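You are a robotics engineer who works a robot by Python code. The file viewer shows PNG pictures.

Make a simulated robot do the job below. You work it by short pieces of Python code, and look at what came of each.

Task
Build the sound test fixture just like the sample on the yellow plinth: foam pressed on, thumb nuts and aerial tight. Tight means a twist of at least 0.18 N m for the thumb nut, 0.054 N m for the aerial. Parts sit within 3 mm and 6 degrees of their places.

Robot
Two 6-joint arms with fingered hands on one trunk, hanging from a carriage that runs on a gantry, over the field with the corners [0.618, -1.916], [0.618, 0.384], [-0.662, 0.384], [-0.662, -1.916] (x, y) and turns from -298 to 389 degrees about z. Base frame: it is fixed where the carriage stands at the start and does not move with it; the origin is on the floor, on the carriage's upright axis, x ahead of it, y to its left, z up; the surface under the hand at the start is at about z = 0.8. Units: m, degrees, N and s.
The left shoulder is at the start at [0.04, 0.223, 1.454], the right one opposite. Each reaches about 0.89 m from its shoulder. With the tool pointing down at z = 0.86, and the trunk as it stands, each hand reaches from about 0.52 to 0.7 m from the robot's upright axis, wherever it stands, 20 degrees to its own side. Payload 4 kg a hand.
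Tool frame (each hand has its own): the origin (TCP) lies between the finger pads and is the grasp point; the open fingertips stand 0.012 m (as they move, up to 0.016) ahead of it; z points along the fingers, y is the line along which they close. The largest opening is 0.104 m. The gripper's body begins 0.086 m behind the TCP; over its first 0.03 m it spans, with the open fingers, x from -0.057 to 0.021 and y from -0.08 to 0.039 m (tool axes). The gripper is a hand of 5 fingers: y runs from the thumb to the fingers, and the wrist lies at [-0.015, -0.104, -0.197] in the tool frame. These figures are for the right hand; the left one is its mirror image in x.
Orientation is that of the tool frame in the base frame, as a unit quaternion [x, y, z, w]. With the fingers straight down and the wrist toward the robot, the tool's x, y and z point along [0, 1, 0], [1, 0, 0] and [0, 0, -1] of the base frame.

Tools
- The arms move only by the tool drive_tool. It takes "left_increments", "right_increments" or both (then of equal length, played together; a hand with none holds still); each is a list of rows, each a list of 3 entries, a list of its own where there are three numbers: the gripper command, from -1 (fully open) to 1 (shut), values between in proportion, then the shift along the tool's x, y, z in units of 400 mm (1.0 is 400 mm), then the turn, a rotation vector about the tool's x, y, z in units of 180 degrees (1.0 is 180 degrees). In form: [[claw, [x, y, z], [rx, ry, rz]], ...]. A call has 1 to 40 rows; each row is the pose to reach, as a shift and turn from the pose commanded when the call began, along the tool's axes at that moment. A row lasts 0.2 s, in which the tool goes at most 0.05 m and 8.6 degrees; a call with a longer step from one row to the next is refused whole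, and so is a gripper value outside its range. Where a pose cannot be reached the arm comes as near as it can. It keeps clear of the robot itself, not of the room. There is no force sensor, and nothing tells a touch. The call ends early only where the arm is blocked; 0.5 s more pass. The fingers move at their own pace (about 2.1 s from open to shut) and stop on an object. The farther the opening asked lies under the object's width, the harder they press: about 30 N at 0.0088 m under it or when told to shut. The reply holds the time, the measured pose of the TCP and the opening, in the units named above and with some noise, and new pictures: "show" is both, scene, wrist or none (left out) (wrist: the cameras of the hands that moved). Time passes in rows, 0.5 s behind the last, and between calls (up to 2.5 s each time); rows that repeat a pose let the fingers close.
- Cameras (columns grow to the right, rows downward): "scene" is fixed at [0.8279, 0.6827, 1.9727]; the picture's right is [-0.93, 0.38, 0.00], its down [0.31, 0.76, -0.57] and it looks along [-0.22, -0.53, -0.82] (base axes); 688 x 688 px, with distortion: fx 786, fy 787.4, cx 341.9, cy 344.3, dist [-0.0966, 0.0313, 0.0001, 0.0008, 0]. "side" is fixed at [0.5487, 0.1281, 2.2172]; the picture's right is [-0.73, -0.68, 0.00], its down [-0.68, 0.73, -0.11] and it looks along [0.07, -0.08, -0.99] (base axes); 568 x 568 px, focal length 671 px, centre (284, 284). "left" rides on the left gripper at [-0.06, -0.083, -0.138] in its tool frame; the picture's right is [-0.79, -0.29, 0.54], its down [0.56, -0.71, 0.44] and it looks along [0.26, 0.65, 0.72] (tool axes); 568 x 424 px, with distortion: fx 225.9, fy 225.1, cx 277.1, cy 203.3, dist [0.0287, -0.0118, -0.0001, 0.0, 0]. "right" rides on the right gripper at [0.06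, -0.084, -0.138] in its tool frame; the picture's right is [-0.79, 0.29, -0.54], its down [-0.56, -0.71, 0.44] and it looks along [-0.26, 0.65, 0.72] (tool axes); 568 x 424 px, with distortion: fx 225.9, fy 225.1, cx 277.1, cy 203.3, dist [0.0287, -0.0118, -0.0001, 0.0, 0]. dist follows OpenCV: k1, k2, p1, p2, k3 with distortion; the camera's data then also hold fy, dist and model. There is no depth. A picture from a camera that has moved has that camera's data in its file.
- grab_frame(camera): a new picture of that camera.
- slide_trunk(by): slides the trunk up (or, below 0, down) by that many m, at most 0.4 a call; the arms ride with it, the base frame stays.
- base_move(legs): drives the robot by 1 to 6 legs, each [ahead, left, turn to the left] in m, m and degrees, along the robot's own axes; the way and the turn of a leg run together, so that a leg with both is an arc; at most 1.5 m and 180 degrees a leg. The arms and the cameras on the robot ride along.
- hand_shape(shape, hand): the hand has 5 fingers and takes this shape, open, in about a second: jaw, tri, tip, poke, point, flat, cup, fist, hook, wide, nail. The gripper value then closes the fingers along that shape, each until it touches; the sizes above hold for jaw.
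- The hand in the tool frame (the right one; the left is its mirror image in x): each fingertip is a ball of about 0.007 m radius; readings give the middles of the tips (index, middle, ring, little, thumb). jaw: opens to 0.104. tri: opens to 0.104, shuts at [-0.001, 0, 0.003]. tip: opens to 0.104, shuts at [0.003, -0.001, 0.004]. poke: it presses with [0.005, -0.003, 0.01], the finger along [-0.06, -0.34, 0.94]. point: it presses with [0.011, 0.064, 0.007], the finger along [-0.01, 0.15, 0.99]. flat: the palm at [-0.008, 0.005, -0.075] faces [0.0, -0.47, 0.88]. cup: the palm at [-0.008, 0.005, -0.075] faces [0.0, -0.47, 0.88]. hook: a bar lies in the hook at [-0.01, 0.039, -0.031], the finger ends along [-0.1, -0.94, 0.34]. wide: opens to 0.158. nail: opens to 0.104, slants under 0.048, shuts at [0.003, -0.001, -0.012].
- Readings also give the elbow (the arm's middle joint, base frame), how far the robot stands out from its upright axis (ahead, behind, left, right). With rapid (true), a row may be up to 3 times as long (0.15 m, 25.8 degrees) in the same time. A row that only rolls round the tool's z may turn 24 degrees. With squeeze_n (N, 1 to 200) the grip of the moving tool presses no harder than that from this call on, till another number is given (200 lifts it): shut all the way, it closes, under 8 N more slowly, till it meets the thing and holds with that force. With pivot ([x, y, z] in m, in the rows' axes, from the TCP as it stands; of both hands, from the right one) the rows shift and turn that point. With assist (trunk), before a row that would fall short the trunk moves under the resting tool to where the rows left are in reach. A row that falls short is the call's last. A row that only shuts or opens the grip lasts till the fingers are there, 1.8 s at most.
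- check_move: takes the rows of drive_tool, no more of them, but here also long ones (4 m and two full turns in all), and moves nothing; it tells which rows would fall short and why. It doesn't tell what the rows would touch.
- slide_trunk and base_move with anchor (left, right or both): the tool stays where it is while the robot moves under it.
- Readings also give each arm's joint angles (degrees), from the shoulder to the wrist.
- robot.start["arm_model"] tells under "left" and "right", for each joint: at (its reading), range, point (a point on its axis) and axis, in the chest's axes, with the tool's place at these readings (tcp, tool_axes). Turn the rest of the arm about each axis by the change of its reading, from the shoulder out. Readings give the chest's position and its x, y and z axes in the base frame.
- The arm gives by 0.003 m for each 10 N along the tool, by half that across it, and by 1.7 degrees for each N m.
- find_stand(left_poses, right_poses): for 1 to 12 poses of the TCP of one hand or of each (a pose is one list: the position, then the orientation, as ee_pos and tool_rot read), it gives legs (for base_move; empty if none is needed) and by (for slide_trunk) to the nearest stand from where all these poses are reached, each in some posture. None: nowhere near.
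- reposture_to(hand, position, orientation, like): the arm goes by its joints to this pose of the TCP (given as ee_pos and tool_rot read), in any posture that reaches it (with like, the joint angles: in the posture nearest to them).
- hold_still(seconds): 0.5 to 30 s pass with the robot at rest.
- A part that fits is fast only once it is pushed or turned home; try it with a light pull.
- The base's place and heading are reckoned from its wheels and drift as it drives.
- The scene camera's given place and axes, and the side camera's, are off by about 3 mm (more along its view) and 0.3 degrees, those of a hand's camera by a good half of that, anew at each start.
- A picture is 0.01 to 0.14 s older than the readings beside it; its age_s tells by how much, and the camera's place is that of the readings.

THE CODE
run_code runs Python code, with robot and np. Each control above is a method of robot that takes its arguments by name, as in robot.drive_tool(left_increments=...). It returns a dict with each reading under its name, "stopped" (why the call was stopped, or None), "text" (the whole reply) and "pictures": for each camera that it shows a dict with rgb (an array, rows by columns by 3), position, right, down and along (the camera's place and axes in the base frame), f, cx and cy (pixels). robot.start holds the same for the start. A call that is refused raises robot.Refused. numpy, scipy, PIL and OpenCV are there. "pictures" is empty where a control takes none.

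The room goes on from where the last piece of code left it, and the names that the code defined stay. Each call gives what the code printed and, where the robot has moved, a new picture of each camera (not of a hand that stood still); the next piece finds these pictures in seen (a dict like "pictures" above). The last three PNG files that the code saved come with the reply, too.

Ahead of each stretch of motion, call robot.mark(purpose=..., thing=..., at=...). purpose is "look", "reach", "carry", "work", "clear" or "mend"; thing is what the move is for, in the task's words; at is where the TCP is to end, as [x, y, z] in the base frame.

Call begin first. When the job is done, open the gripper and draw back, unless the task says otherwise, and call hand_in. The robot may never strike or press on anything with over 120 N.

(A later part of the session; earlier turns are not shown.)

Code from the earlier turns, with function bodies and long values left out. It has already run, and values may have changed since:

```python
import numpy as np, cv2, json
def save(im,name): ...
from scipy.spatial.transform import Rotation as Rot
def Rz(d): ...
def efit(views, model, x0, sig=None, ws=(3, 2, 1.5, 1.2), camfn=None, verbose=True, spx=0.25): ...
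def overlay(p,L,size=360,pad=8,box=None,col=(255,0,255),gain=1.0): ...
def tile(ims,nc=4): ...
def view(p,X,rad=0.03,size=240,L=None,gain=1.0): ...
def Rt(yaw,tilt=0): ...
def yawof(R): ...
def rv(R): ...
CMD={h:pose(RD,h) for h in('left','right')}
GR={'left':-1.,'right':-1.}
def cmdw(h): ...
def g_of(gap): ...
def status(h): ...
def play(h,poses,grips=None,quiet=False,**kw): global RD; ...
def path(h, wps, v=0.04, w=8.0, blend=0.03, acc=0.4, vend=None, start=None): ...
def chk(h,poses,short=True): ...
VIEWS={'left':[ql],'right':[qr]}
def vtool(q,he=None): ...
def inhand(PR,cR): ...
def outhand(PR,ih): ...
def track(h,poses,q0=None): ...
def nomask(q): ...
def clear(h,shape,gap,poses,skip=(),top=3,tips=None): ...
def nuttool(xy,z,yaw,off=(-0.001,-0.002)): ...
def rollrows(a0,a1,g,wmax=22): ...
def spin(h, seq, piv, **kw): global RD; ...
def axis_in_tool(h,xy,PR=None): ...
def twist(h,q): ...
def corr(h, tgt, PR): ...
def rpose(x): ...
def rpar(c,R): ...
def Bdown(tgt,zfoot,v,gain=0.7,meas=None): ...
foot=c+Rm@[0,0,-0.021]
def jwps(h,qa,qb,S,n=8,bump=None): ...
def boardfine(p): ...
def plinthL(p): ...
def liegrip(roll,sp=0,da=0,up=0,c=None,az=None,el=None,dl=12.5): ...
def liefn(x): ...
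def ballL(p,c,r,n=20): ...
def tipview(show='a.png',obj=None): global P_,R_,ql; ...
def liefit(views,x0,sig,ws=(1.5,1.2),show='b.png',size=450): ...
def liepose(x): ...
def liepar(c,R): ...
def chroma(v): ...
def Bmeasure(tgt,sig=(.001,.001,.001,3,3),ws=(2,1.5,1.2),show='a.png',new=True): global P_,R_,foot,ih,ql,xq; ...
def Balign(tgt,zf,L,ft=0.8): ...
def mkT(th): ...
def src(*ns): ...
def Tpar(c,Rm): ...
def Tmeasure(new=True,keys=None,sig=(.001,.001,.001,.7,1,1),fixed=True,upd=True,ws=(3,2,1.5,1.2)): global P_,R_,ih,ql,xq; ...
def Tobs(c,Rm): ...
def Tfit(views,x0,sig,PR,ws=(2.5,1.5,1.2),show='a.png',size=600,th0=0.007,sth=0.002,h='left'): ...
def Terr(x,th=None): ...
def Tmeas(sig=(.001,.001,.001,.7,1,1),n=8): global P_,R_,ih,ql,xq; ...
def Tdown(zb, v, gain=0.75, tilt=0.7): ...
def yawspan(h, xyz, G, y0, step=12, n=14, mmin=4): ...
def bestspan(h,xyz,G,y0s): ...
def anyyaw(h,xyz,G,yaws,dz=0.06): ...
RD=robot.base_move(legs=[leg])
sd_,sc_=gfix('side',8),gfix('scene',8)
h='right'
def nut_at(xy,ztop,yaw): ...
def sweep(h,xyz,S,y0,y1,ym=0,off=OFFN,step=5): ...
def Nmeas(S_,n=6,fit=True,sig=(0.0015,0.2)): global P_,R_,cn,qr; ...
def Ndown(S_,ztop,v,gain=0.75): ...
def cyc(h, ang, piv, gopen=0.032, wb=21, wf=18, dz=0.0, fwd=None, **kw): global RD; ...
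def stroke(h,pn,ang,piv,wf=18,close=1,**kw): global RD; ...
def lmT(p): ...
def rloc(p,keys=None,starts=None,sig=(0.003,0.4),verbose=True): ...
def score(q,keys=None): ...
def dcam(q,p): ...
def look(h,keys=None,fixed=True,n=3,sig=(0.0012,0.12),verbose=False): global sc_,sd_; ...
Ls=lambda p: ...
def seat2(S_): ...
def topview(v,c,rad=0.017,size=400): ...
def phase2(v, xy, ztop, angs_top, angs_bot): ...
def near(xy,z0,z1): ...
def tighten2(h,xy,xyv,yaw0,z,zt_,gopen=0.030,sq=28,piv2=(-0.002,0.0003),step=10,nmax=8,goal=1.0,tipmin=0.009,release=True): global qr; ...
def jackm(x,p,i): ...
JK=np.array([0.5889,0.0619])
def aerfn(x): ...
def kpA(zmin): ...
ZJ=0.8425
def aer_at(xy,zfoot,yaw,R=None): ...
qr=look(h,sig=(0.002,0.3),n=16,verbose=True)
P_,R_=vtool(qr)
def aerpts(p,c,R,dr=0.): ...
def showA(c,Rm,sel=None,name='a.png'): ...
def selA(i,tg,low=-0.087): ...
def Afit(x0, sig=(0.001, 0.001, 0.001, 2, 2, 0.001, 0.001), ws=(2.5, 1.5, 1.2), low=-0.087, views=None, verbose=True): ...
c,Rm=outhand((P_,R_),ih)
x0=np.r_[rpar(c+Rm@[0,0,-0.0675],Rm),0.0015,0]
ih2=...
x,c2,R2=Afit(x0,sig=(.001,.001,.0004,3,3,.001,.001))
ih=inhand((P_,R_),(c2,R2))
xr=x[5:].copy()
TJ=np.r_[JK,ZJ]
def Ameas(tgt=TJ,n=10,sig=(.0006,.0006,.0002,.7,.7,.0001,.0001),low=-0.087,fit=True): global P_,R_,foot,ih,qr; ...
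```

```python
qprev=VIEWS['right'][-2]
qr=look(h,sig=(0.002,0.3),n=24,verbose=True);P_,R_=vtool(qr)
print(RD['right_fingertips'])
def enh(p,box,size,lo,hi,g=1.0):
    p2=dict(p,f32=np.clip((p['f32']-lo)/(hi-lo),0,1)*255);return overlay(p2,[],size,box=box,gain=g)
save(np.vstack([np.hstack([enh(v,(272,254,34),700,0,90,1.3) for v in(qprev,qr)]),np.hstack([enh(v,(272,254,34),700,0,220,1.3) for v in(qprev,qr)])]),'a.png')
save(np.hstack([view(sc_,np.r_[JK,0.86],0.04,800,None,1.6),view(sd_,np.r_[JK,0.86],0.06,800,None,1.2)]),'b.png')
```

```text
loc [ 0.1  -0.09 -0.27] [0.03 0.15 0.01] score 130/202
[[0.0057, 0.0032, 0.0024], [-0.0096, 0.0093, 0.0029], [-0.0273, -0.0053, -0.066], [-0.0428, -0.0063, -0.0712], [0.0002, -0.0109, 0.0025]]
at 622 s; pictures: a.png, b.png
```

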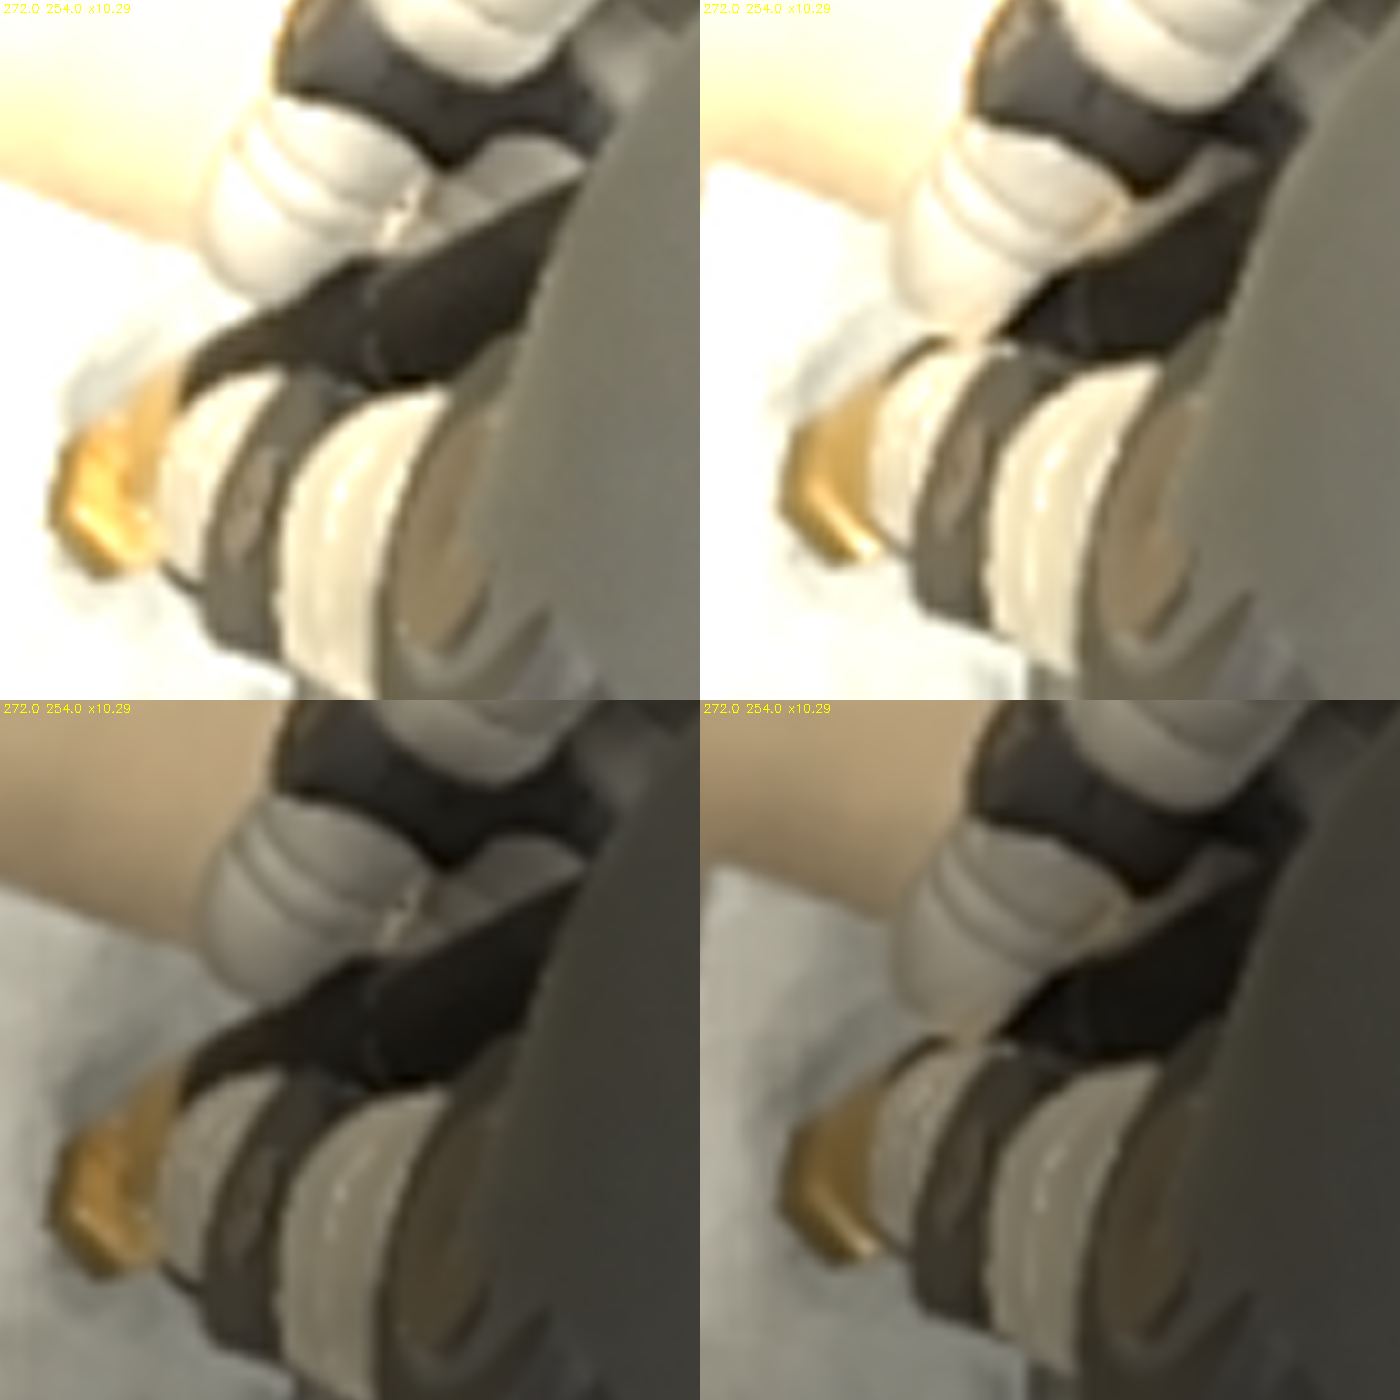

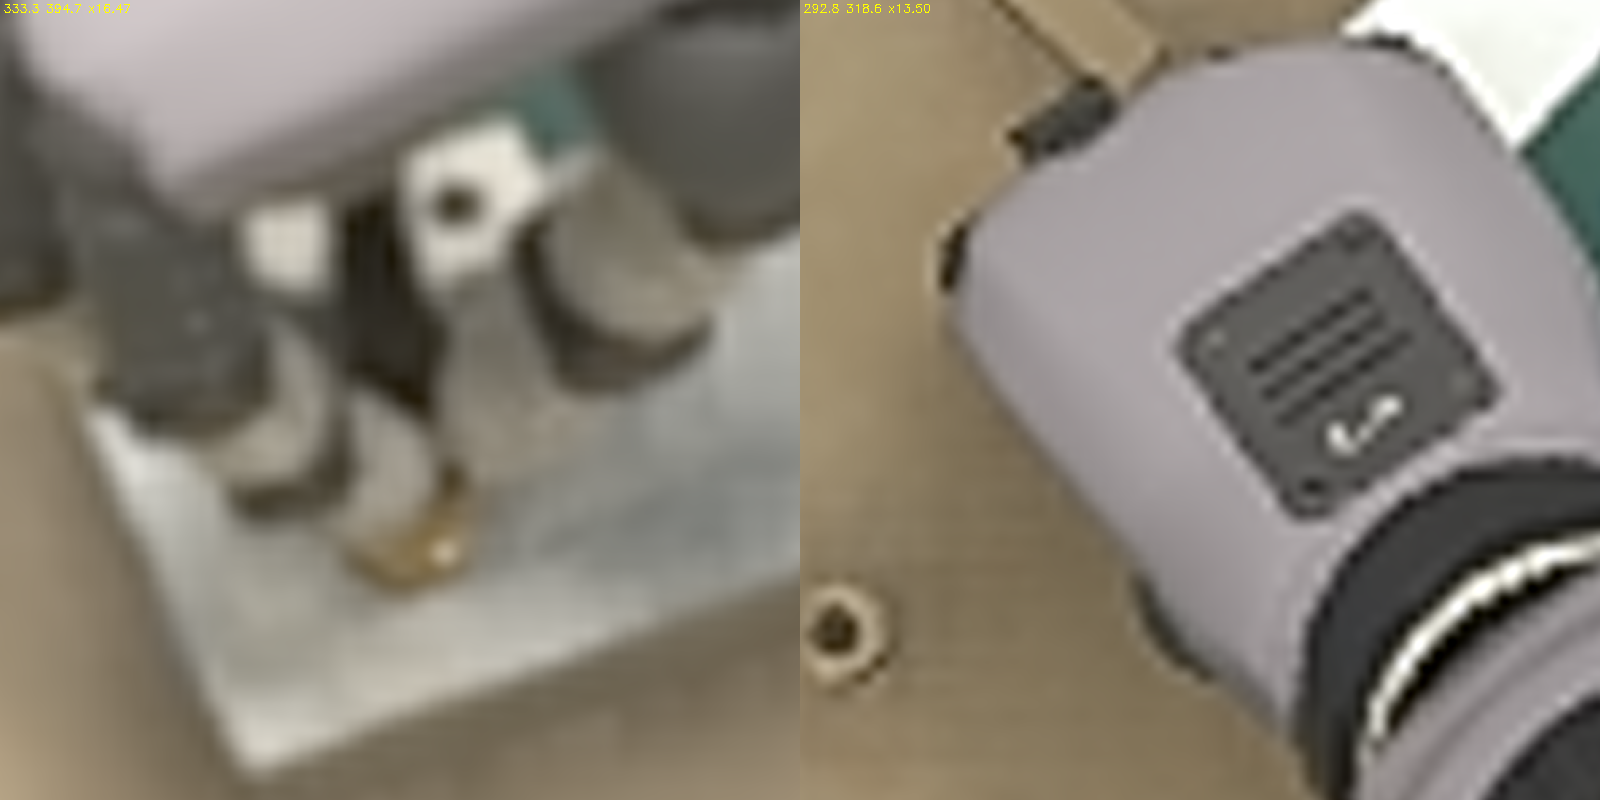

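```python
def selA(i,tg,low=-0.087):
    s,z=tg.T
    if i==0: return ((s==-1)&(z>-0.089)&(z<-0.079))|((s==-1)&(z>-0.055)&(z<-0.043))|((s>=11)&(s<=16)&(np.abs(z+0.058)<1e-4))
    return ((s==-1)&(z>-0.047)&(z<-0.034))|((s==1)&(z>-0.05)&(z<-0.024))
c,Rm=outhand((P_,R_),ih2);x0=np.r_[rpar(c+Rm@[0,0,-0.0675],Rm),xr]
x,c2,R2=Afit(x0,sig=(.001,.001,.001,3,3,.0001,.0001));ih3=inhand((P_,R_),(c2,R2))
print('grip pt in tool',((ih3[0]+ih3[1]@[0,0,-0.0675])*1000).round(2),'tilt',x[3:5].round(2),'foot-jack',((c2+R2@[0,0,-0.09]-np.r_[JK,ZJ])*1000).round(2))
print(RD['text'])
```

```text
fit [0.5899 0.0617 0.8609 1.2662 3.5649 0.0008 0.0004] sd [0.0004 0.0004 0.001  0.7686 0.7024 0.0001 0.0001] ['12/17 0.11', '21/21 0.23']
grip pt in tool [-4.13  0.24  3.84] tilt [1.27 3.56] foot-jack [-0.43  0.31 -4.04]
time_s: 622.2
left_ee_pos: [-0.1375, 0.3165, 1.0322]
left_tool_rot: [-0.187, 0.982, 0.005, -0.007]
left_finger_gap: 0.0971
left_shape: tri
left_fingertips: [[-0.0114, 0.0582, 0.0027], [0.0107, 0.0573, 0.0034], [0.0255, -0.0068, -0.0553], [0.0419, -0.0103, -0.0619], [0.0, -0.0588, 0.0017]]
left_joint angles: [-15.1, -6.0, 0.0, 116.7, -29.6, -71.7, 38.8]
left_elbow: [-0.1396, -0.0927, 1.1693]
right_ee_pos: [0.5892, 0.0644, 0.8648]
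right_tool_rot: [0.777, 0.629, -0.002, 0.015]
right_finger_gap: 0.0071
right_shape: tri
right_fingertips: [[0.0057, 0.0032, 0.0024], [-0.0096, 0.0093, 0.0029], [-0.0273, -0.0053, -0.066], [-0.0428, -0.0063, -0.0712], [0.0002, -0.0109, 0.0025]]
right_joint angles: [-2.5, 9.2, 0.0, 69.4, -31.6, -67.1, 96.3]
right_elbow: [0.3231, -0.172, 1.1685]
right joints allow a turn about the tool's z of: [90.0, -190.0]
trunk travel left (down, up): [-0.683, 0.117]
robot x, y, heading: [0.0441, -0.1338, 71.6]
stands out: [0.434, 0.094, 0.378, 0.505]
chest position: [0.0434, -0.1355, 1.5106]
chest axes: [[0.3194, 0.9476, -0.0001], [-0.9476, 0.3194, 0.0], [0.0001, 0.0001, 1.0]]
at 622 s; pictures: a.png
```

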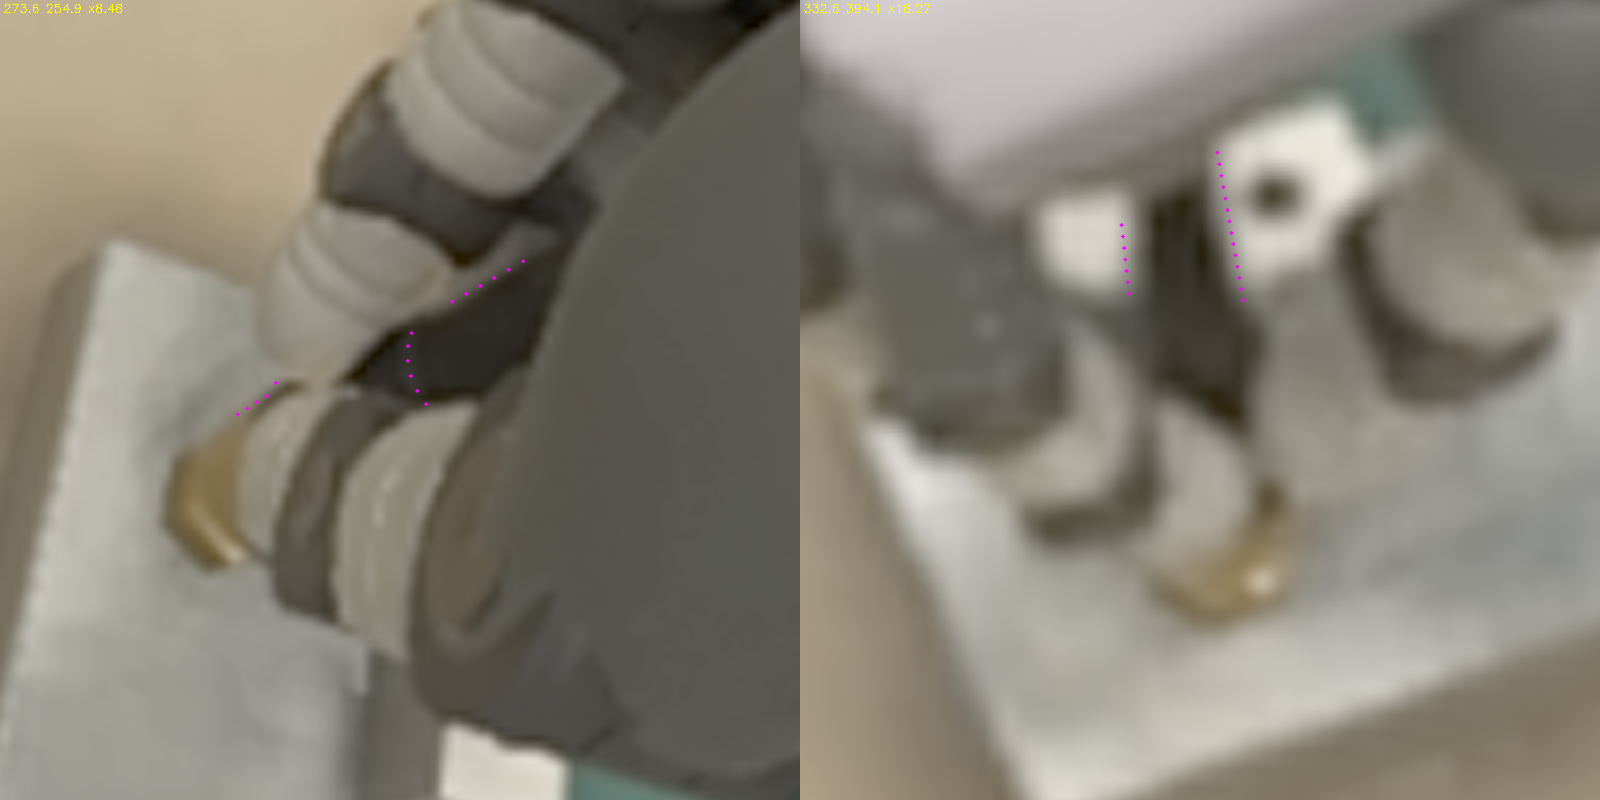

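```python
ih=ih3;c,Rm=outhand((P_,R_),ih);f=c+Rm@[0,0,-0.09]
dR=Rot.from_rotvec(0.55*np.cross(Rm[:,2],[0,0,1.])).as_matrix()
gp=c+Rm@[0,0,-0.0675];gt=np.r_[JK+[-0.0003,0.0001],gp[2]-0.0015]
Rn=dR@R_;tg=(gt-Rn@(ih[0]+ih[1]@[0,0,-0.0675]),Rn);t=corr(h,tg,(P_,R_))
print(((t[0]-cmdw(h)[0])*1000).round(2),rv(t[1]@cmdw(h)[1].T).round(2))
pc,Rc=cmdw(h)
play(h,path(h,[(t[0]+[0,0,0.0015],t[1]),t],v=0.001,w=1.2,blend=0.0),quiet=True)
Ameas(sig=(.001,.001,.0006,2,2,.0001,.0001));status(h);print(RD['right_fingertips'])
```

```text
[-1.4   0.33 -1.53] [-0.7  -1.96 -0.  ]
foot-jack [-0.02  0.05 -4.47] (pred [-0.77 -0.04 -4.58] ) tilt [ 0.68 -0.77] pos-cmd [ 0.6  0.2 -0.1] [  6.1   2.4 -10.1   9.1   0.2 -10.9]
right t=623.4 pos [0.5902 0.0649 0.8652] yaw -12.15 z-axis [ 0.047  -0.0391 -0.9981] | meas-cmd mm [ 1.56 -0.89  1.  ] deg [-0.04  0.09 -0.18] gap 0.0049 stopped None
[[0.0061, 0.0024, 0.0028], [-0.0101, 0.0091, 0.0039], [-0.0273, -0.0053, -0.066], [-0.0428, -0.0063, -0.0712], [0.0002, -0.0109, 0.0025]]
at 623 s; pictures: scene, side, a.png
```

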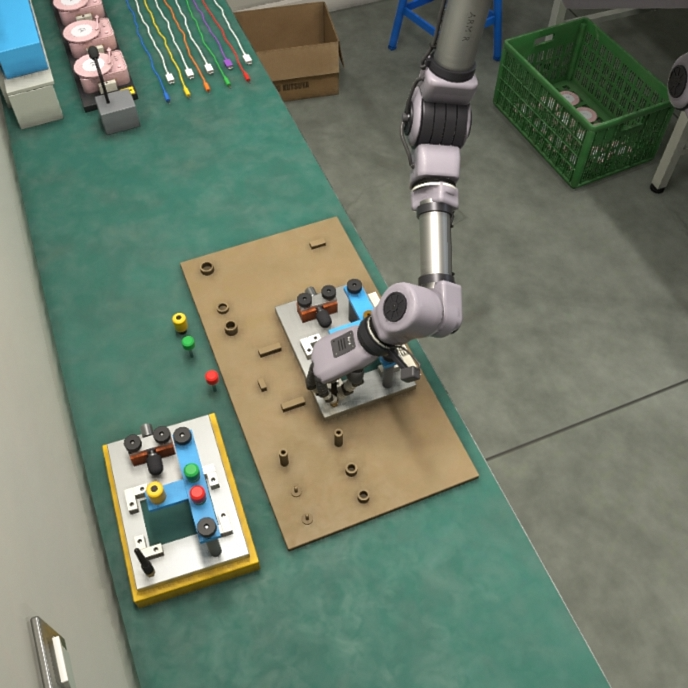

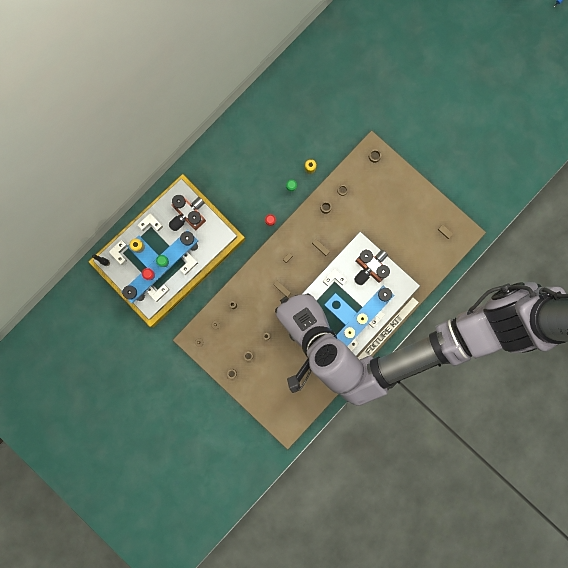

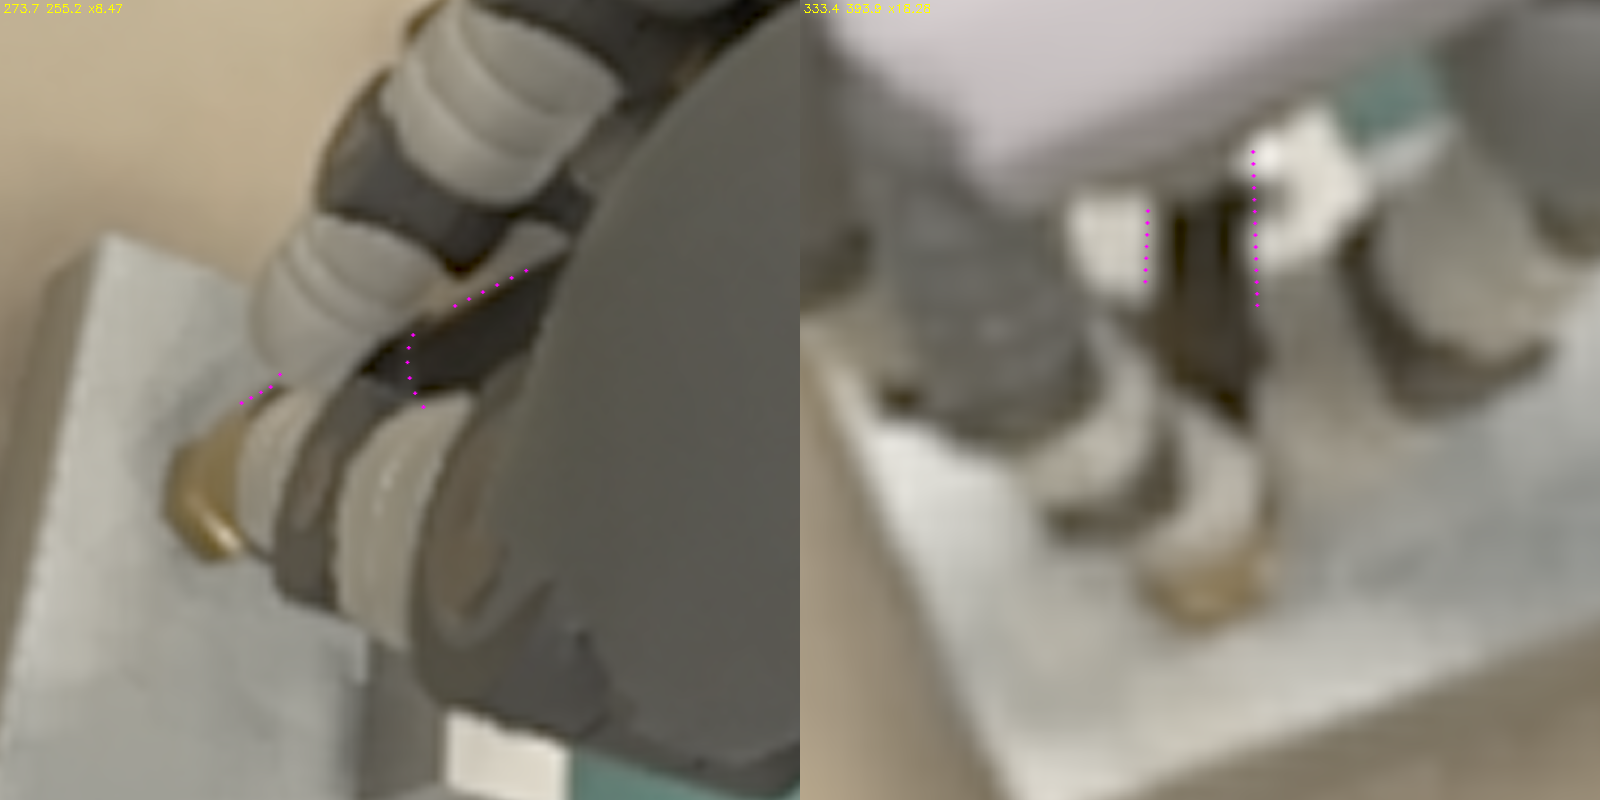

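```python
robot.mark(purpose='work',thing='aerial',at=[0.5889,0.0619,0.861])
pc,Rc=cmdw(h);gl=ih[0]+ih[1]@[0,0,-0.0675];print(gl*1000)
gl=np.array([-0.0040,-0.0004,0.003]);gc=pc+Rc@gl;print(gc,(gc[:2]-JK)*1000)
JKc=JK-np.array([0.0002,0.0002]);g1=np.r_[JKc,gc[2]-0.0008]
n=11;u=np.cumsum(np.minimum(1,np.minimum(np.arange(1,n+1),np.arange(n,0,-1))*0.5));u/=u[-1]
y0=yawof(Rc);tl=rv(Rc@Rt(y0).T);ps=[]
for s in u:
    R=Rot.from_rotvec(np.radians(tl)*(1-s)).as_matrix()@Rt(y0+(-85-y0)*s);g=gc+(g1-gc)*min(1,2*s);ps.append((g-R@gl,R))
print(clear(h,'tri',0.012,ps,skip=('jack',)),track(h,ps)[1].round(0),chk(h,ps)[:30])
play(h,ps)
qr=look(h,n=8,sig=(0.002,0.3),verbose=True);P_,R_=vtool(qr);twist(h,qr);print(axis_in_tool(h,JK,(P_,R_)),RD['right_fingertips'])
save(tile([view(v,np.r_[JK,0.86],0.04,700,None,1.8) for v in(qr,sc_)],2),'a.png')
```

```text
[-4.1809  0.0161  3.7121]
[0.5876 0.0618 0.8613] [-1.2982 -0.0912]
[('Tfla', 9.7, 'mid0'), ('Tflb', 9.7, 'mid0'), ('T2', 10.2, 'lit2')] [19. 20. 19. 17. 16. 15. 13. 12. 10.  8.  7.] every row is in reach
right fi
right t=626.0 pos [0.592  0.0616 0.8629] yaw -85.32 z-axis [ 0.0003 -0.008  -1.    ] | meas-cmd mm [-0.68 -0.09 -0.59] deg [-0.46 -0.02 -0.32] gap 0.0056 stopped None
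loc [-0.65  0.86  0.38] [0.22 0.3  0.62] score 178/214
t=626.0 yaw cmd -85.0 lag vis 0.30 cam -0.32 tcp -0.32 pos-cmd [0.8 0.1 0.1] z 0.8636 tips [  5.6   1.5 -10.1   9.1   0.2 -10.9]
[-0.0046 -0.0006] [[0.0056, 0.0015, 0.0026], [-0.0101, 0.0091, 0.0039], [-0.0273, -0.0053, -0.066], [-0.0428, -0.0063, -0.0712], [0.0002, -0.0109, 0.0025]]
at 626 s; pictures: scene, right, side, a.png
```

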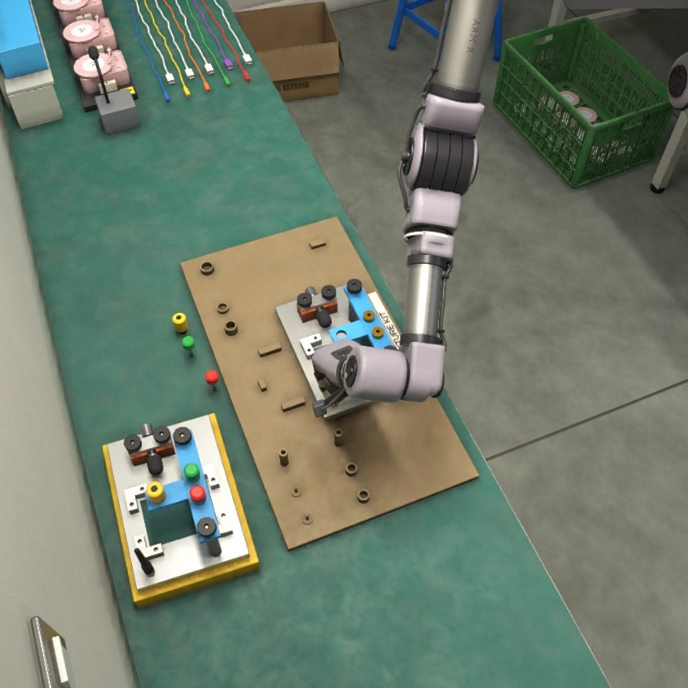

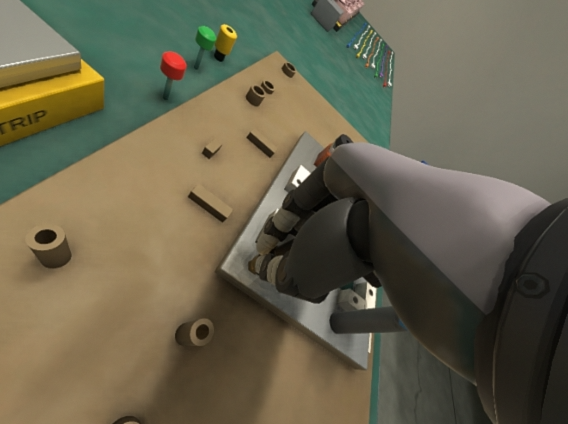

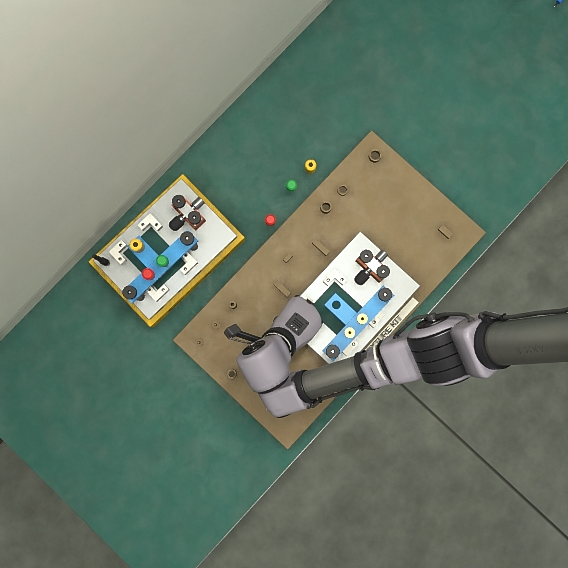

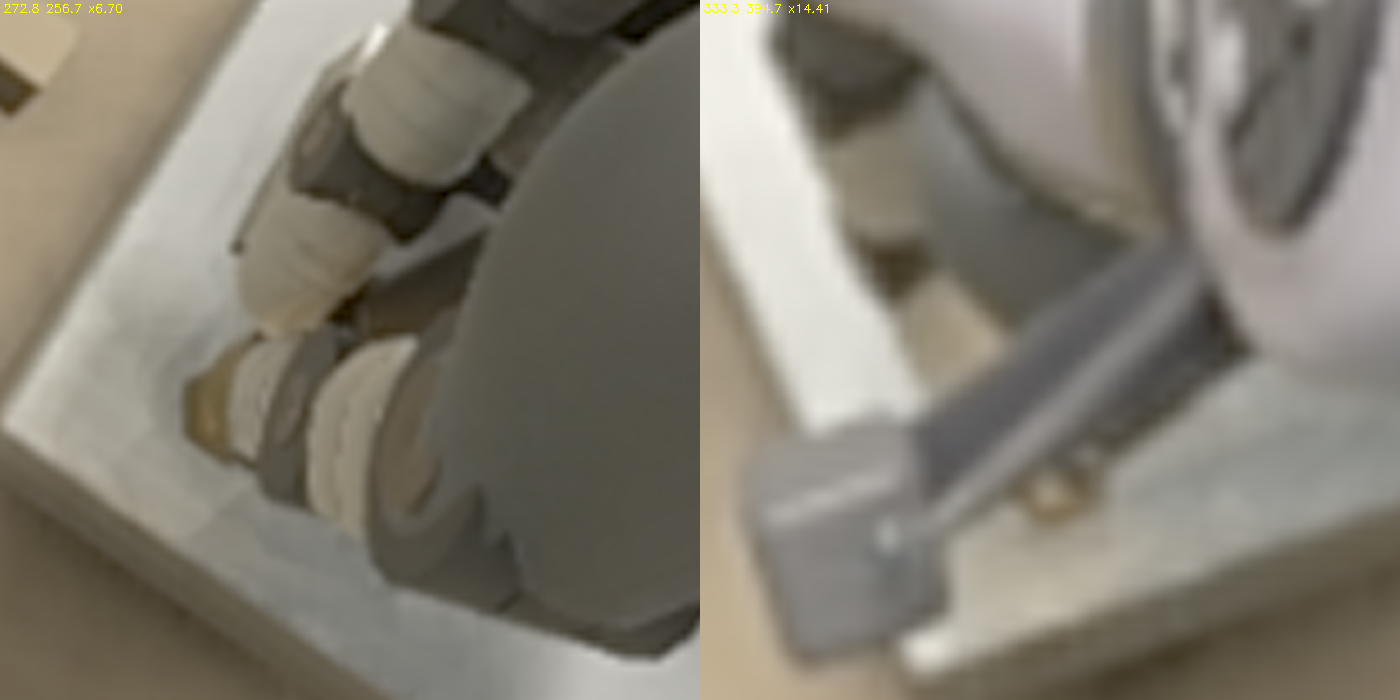

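```python
go_=g_of(0.026);pv=tuple(axis_in_tool(h,JKc));print(pv);tot=73
print(clear(h,'tri',0.026,[nuttool(JK,0.8615,y,(-0.003,-0.0004)) for y in range(-85,170,10)],skip=('jack',)))
spin(h,[(go_,0)],pv)
qr=look(h,n=8,sig=(0.002,0.3),fixed=False);P_,R_=vtool(qr);twist(h,qr);print(axis_in_tool(h,JK,(P_,R_)))
def Aon(v,z0,show=True,sig=(.0003,.0003,.002,1.5,1.5)):
    # aerial on the jack, seen by the open hand: x = foot
    def cR(x): c,R=rpose(x);return c+R@[0,0,0.09],R
    def md(x,p,i):
        c,R=cR(x);Pw,Tw,tg=aerpts(p,c,R);s,z=tg.T
        Pw=Pw+R[:,2]*((s>=10)*np.where(np.abs(z+0.0815)<1e-4,xr[0],np.where(z>-0.06,xr[1],0)))[:,None]
        k=((s==-1)&(z<-0.043))|((s==1)&(z>-0.075)&(z<-0.05))|((s>=10)&(s<=15)&(np.abs(z+0.0815)<1e-4))|((s>=11)&(s<=19)&(np.abs(z+0.058)<1e-4))
        return [(Pw[k],Tw[k])]
    x=efit([nomask(v)],md,np.r_[JK,z0,0,0],sig,ws=(2.5,1.5,1.2),verbose=False)
    print('aerial foot above seat %.2f mm'%((x[2]-0.8344)*1000),'xy',((x[:2]-JK)*1000).round(2),'tilt',x[3:].round(1))
    return x,view(v,np.r_[JK,0.856],0.032,600,md(x,v,0),2.0)
x,im1=Aon(qr,0.838)
save(np.hstack([im1,view(qr,np.r_[JK,0.856],0.032,600,None,2.0)]),'a.png')
```

```text
(np.float64(-0.004000000000000017), np.float64(-0.0004000000000000065))
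[('Tfla', 6.1, 'mid0'), ('Tflb', 6.1, 'mid0'), ('T2', 9.2, 'lit2')]
t=627.6 yaw cmd -85.0 lag vis -0.26 cam -0.16 tcp -0.32 pos-cmd [ 0.8  1.3 -0.8] z 0.8628 tips [  6.8  20.2  -9.7  19.2  -1.4 -21.3]
[-0.0047  0.0007]
aerial foot above seat 4.12 mm xy [0.01 0.  ] tilt [ 0.1 -0.4]
at 628 s; pictures: scene, right, side, a.png
```

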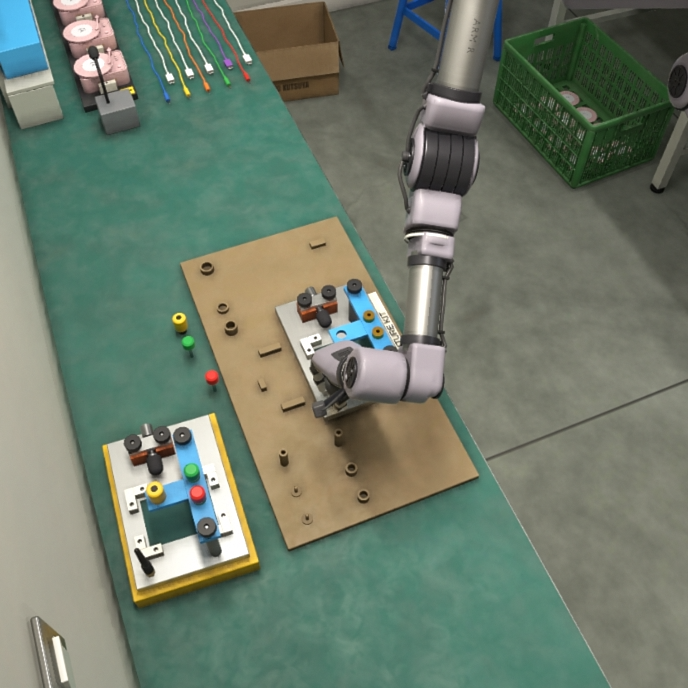

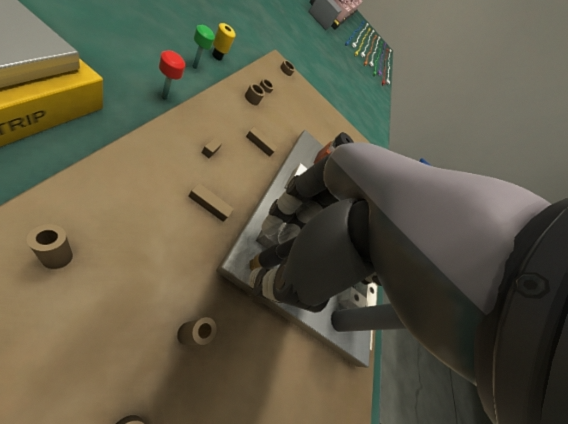

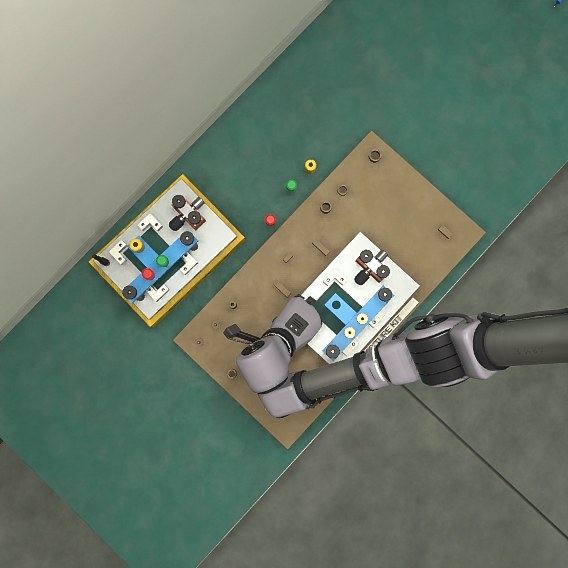

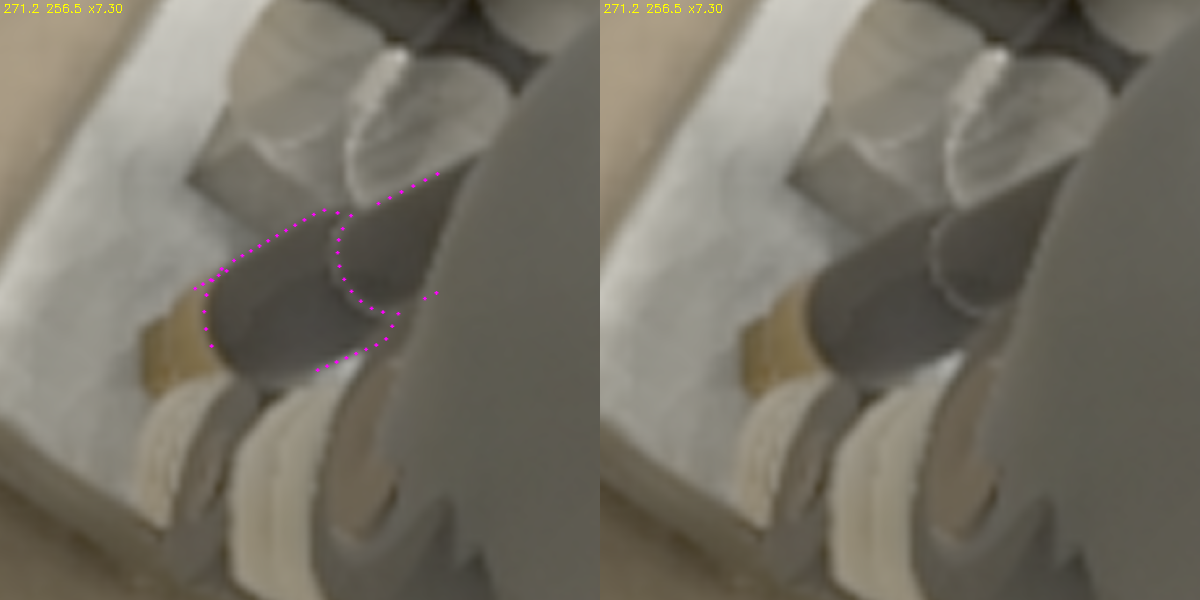

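```python
PIVA=(-0.0030,-0.0004)
spin(h,rollrows(0,-250,go_,21),pv)
qr=look(h,n=4,sig=(0.002,0.3),fixed=False,verbose=True);P_,R_=vtool(qr);twist(h,qr);ax=axis_in_tool(h,JK,(P_,R_));print(ax)
x,im1=Aon(qr,0.838)
assert np.linalg.norm(ax-[-0.004,0])<0.003
p,R=cmdw(h);JKc=JK-np.array([0.0004,0.0005]);pn=np.r_[JKc,p[2]]-R@np.r_[PIVA,0]
stroke(h,pn,250,PIVA,squeeze_n=12);tot+=250
qr=look(h,n=4,sig=(0.002,0.3),fixed=False);P_,R_=vtool(qr);twist(h,qr);print(tot,axis_in_tool(h,JK,(P_,R_)),RD['right_fingertips'][2])
im2=view(qr,np.r_[JK,0.856],0.032,600,None,2.0)
spin(h,[(go_,0)],PIVA)
qr=look(h,n=8,sig=(0.002,0.3),fixed=False);P_,R_=vtool(qr);twist(h,qr)
x,im3=Aon(qr,0.8378)
save(np.hstack([im1,im2,im3]),'a.png')
```

```text
loc [1.59 3.08 1.66] [-0.34 -0.21  0.4 ] score 168/271
t=631.0 yaw cmd 165.0 lag vis 0.43 cam 0.03 tcp 0.03 pos-cmd [2.  0.2 0.1] z 0.8636 tips [  6.8  20.2  -9.7  19.2   0.1 -20.7]
[-0.0035  0.0013]
aerial foot above seat 3.89 mm xy [-0.17 -0.24] tilt [-1.5 -0.8]
t=635.5 yaw cmd -85.0 lag vis -0.22 cam -0.18 tcp -0.32 pos-cmd [ 0.   1.7 -1.3] z 0.8622 tips [  6.1   9.2 -10.1  10.8  -1.5 -12. ]
323 [-0.0027  0.0009] [-0.0268, -0.0038, -0.0652]
t=637.2 yaw cmd -85.0 lag vis -0.15 cam -0.17 tcp -0.20 pos-cmd [ 0.7  0.5 -1.4] z 0.8622 tips [  7.3  19.8 -10.5  19.5   0.  -21. ]
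aerial foot above seat 3.68 mm xy [ 0.08 -0.06] tilt [-0.6 -0.2]
at 637 s; pictures: scene, side, a.png
```

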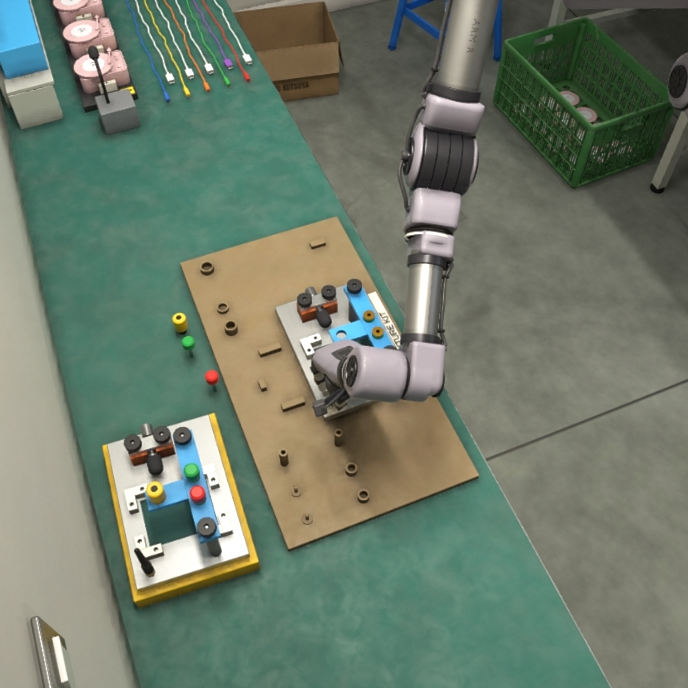

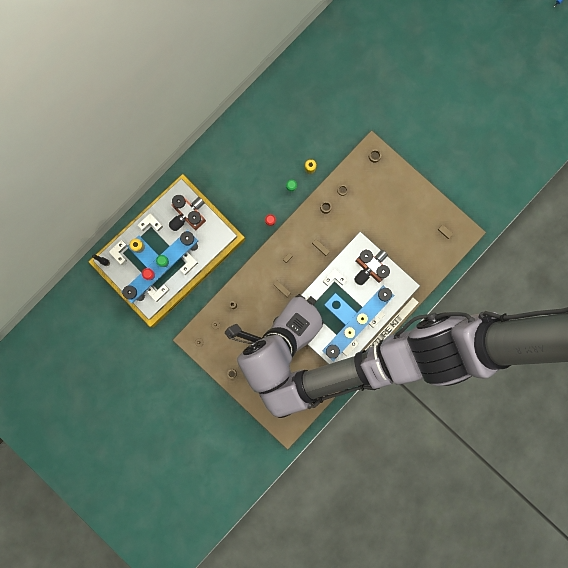

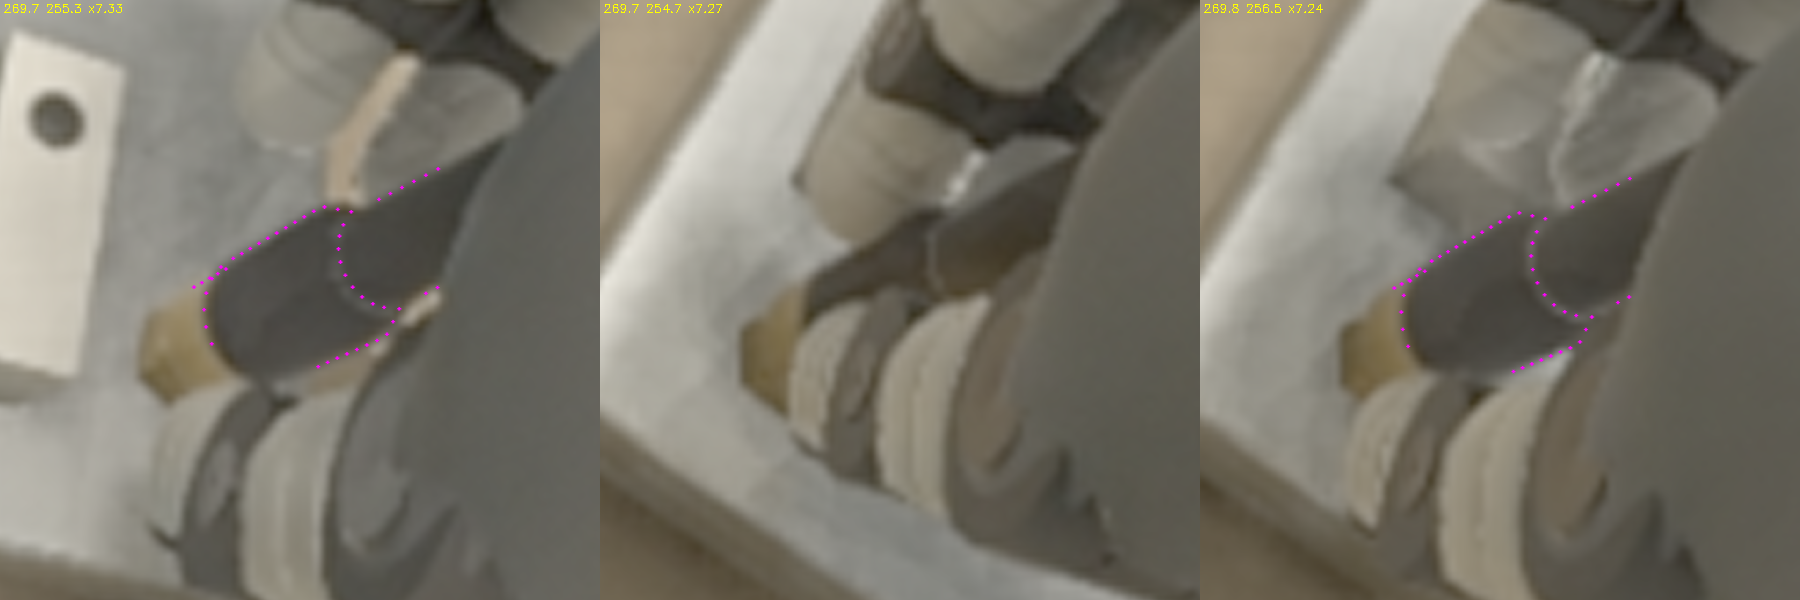

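```python
HA=[(73,4.12),(323,3.68)];ims=[]
def acyc(ang=250,dz=0.0,fwd=None,piv=None):
    global RD,qr,P_,R_,tot
    piv=piv or PIVA;f=fwd or ang;back=rollrows(0,-ang,go_,22);nb=len(back)
    seq=[(g,a,dz*(i+1)/nb) for i,(g,a) in enumerate(back)]+[(1.0,-ang,dz)]+[(g,a,dz) for g,a in rollrows(-ang,f-ang,1.0,19)]
    rows=[[float(g),[0.,0.,float(z/0.4)],[0.,0.,float(a/180)]] for g,a,z in seq]
    RD=robot.drive_tool(right_increments=rows,pivot=[float(piv[0]),float(piv[1]),0.])
    p,R=CMD[h];pv=np.array([piv[0],piv[1],0]);R2=R@Rz(seq[-1][1]);CMD[h]=(p+R@(pv+[0,0,dz])-R2@pv,R2);GR[h]=1.0
    if RD['stopped']: print('STOPPED',RD['text']);raise RuntimeError('stopped')
    tot+=f
    qr=look(h,n=4,sig=(0.002,0.3),fixed=False);P_,R_=vtool(qr);twist(h,qr);ax=axis_in_tool(h,JK,(P_,R_));print('  ',tot,ax);tp=np.array(RD['right_fingertips'])
    ims.append(view(qr,np.r_[JK,0.856],0.032,400,None,2.0))
    spin(h,[(go_,0)],piv)
    qr=look(h,n=8,sig=(0.002,0.3),fixed=False);P_,R_=vtool(qr);twist(h,qr)
    x,im=Aon(qr,0.8344+HA[-1][1]*1e-3-0.0004,sig=(.0003,.0003,.002,.3,.3));ims.append(im);HA.append((tot,round((x[2]-0.8344)*1000,2)))
    return ax[0]<-0.0062 or tp[0,1]<0.003
for k in range(3):
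    if acyc(dz=0.0003): break
print(HA);save(tile(ims[-6:],6),'a.png')
```

```text
t=644.7 yaw cmd -85.0 lag vis -0.07 cam 0.01 tcp -0.09 pos-cmd [ 0.3  1.3 -1.7] z 0.8616 tips [  6.    8.4 -10.1   9.9  -0.8 -11.3]
   573 [-0.003   0.0004]
t=646.4 yaw cmd -85.0 lag vis -0.00 cam 0.05 tcp -0.09 pos-cmd [ 0.8  0.5 -1.1] z 0.8621 tips [  6.8  19.9  -9.9  20.1  -0.2 -21.5]
aerial foot above seat 3.01 mm xy [ 0.09 -0.02] tilt [-0.1 -0.2]
t=653.9 yaw cmd -85.0 lag vis -0.18 cam -0.18 tcp -0.32 pos-cmd [ 0.6  1.1 -1.7] z 0.8612 tips [  5.8   6.8 -10.2  10.5   0.2 -12.2]
   823 [-0.0033  0.0002]
t=655.5 yaw cmd -85.0 lag vis -0.14 cam -0.05 tcp -0.20 pos-cmd [ 0.5  1.2 -0.7] z 0.8622 tips [  6.6  19.9 -10.6  20.1  -0.6 -21.1]
aerial foot above seat 2.35 mm xy [ 0.09 -0.03] tilt [-0.1 -0.2]
t=663.4 yaw cmd -85.0 lag vis -0.17 cam -0.20 tcp -0.32 pos-cmd [ 0.2  2.  -1.8] z 0.8608 tips [  5.9   8.9 -10.6  10.7  -1.3 -11.1]
   1073 [-0.003   0.0011]
t=665.1 yaw cmd -85.0 lag vis -0.24 cam -0.22 tcp -0.20 pos-cmd [ 1.   1.5 -1.7] z 0.8610 tips [  6.2  19.8 -10.   20.6   0.  -20.5]
aerial foot above seat 1.83 mm xy [ 0.18 -0.01] tilt [-0.1 -0.3]
[(73, 4.12), (323, 3.68), (573, np.float64(3.01)), (823, np.float64(2.35)), (1073, np.float64(1.83))]
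Traceback (most recent call last):
  File "code281", line 20, in <module>
    print(HA);save(tile(ims[-6:],6),'a.png')
                   ~~~~^^^^^^^^^^^^
  File "code8", line 77, in tile
    return np.vstack([np.hstack(ims[i:i+nc]) for i in range(0,len(ims),nc)])
                      ~~~~~~~~~^^^^^^^^^^^^^
ValueError: all the input array dimensions except for the concatenation axis must match exactly, but along dimension 0, the array at index 0 has size 400 and the array at index 1 has size 600
at 665 s; pictures: scene, side
```

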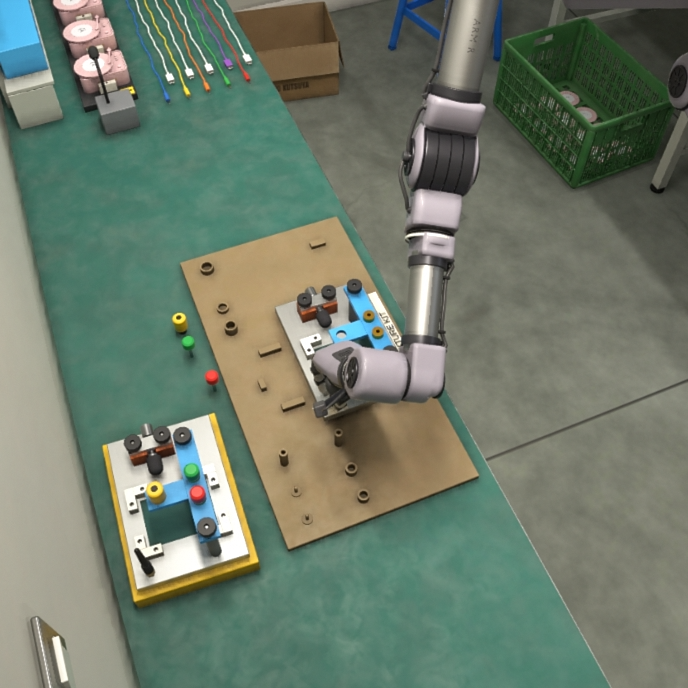

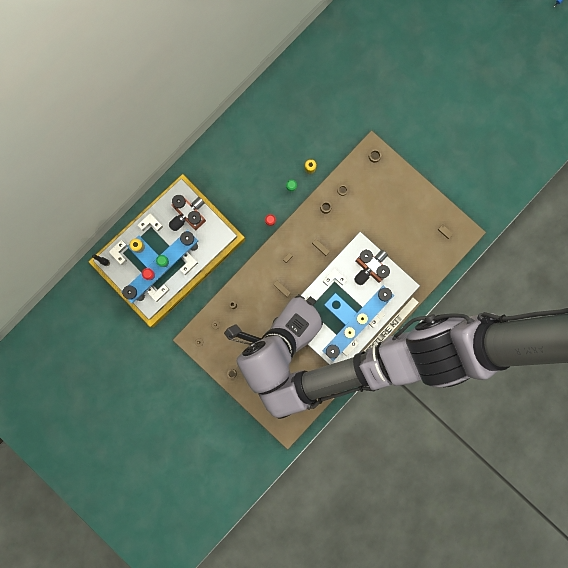

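```python
for k in range(2):
    if acyc(dz=0.0002): print('resists');break
print(HA);save(tile([cv2.resize(i,(400,400)) for i in ims[-4:]],4),'a.png')
```

```text
t=672.7 yaw cmd -85.0 lag vis -0.04 cam -0.21 tcp -0.20 pos-cmd [ 6.9 -0.4  0.6] z 0.8630 tips [  6.4   2.8 -10.7   9.9   0.5  -9.7]
   1323 [-0.0094 -0.0018]
t=674.4 yaw cmd -85.0 lag vis -0.21 cam -0.18 tcp -0.20 pos-cmd [ 0.3  1.2 -0.9] z 0.8616 tips [  7.   19.8 -10.3  20.1   0.4 -20.9]
aerial foot above seat 1.64 mm xy [ 0.19 -0.09] tilt [-0.  -0.1]
resists
[(73, 4.12), (323, 3.68), (573, np.float64(3.01)), (823, np.float64(2.35)), (1073, np.float64(1.83)), (1323, np.float64(1.64))]
at 674 s; pictures: scene, side, a.png
```

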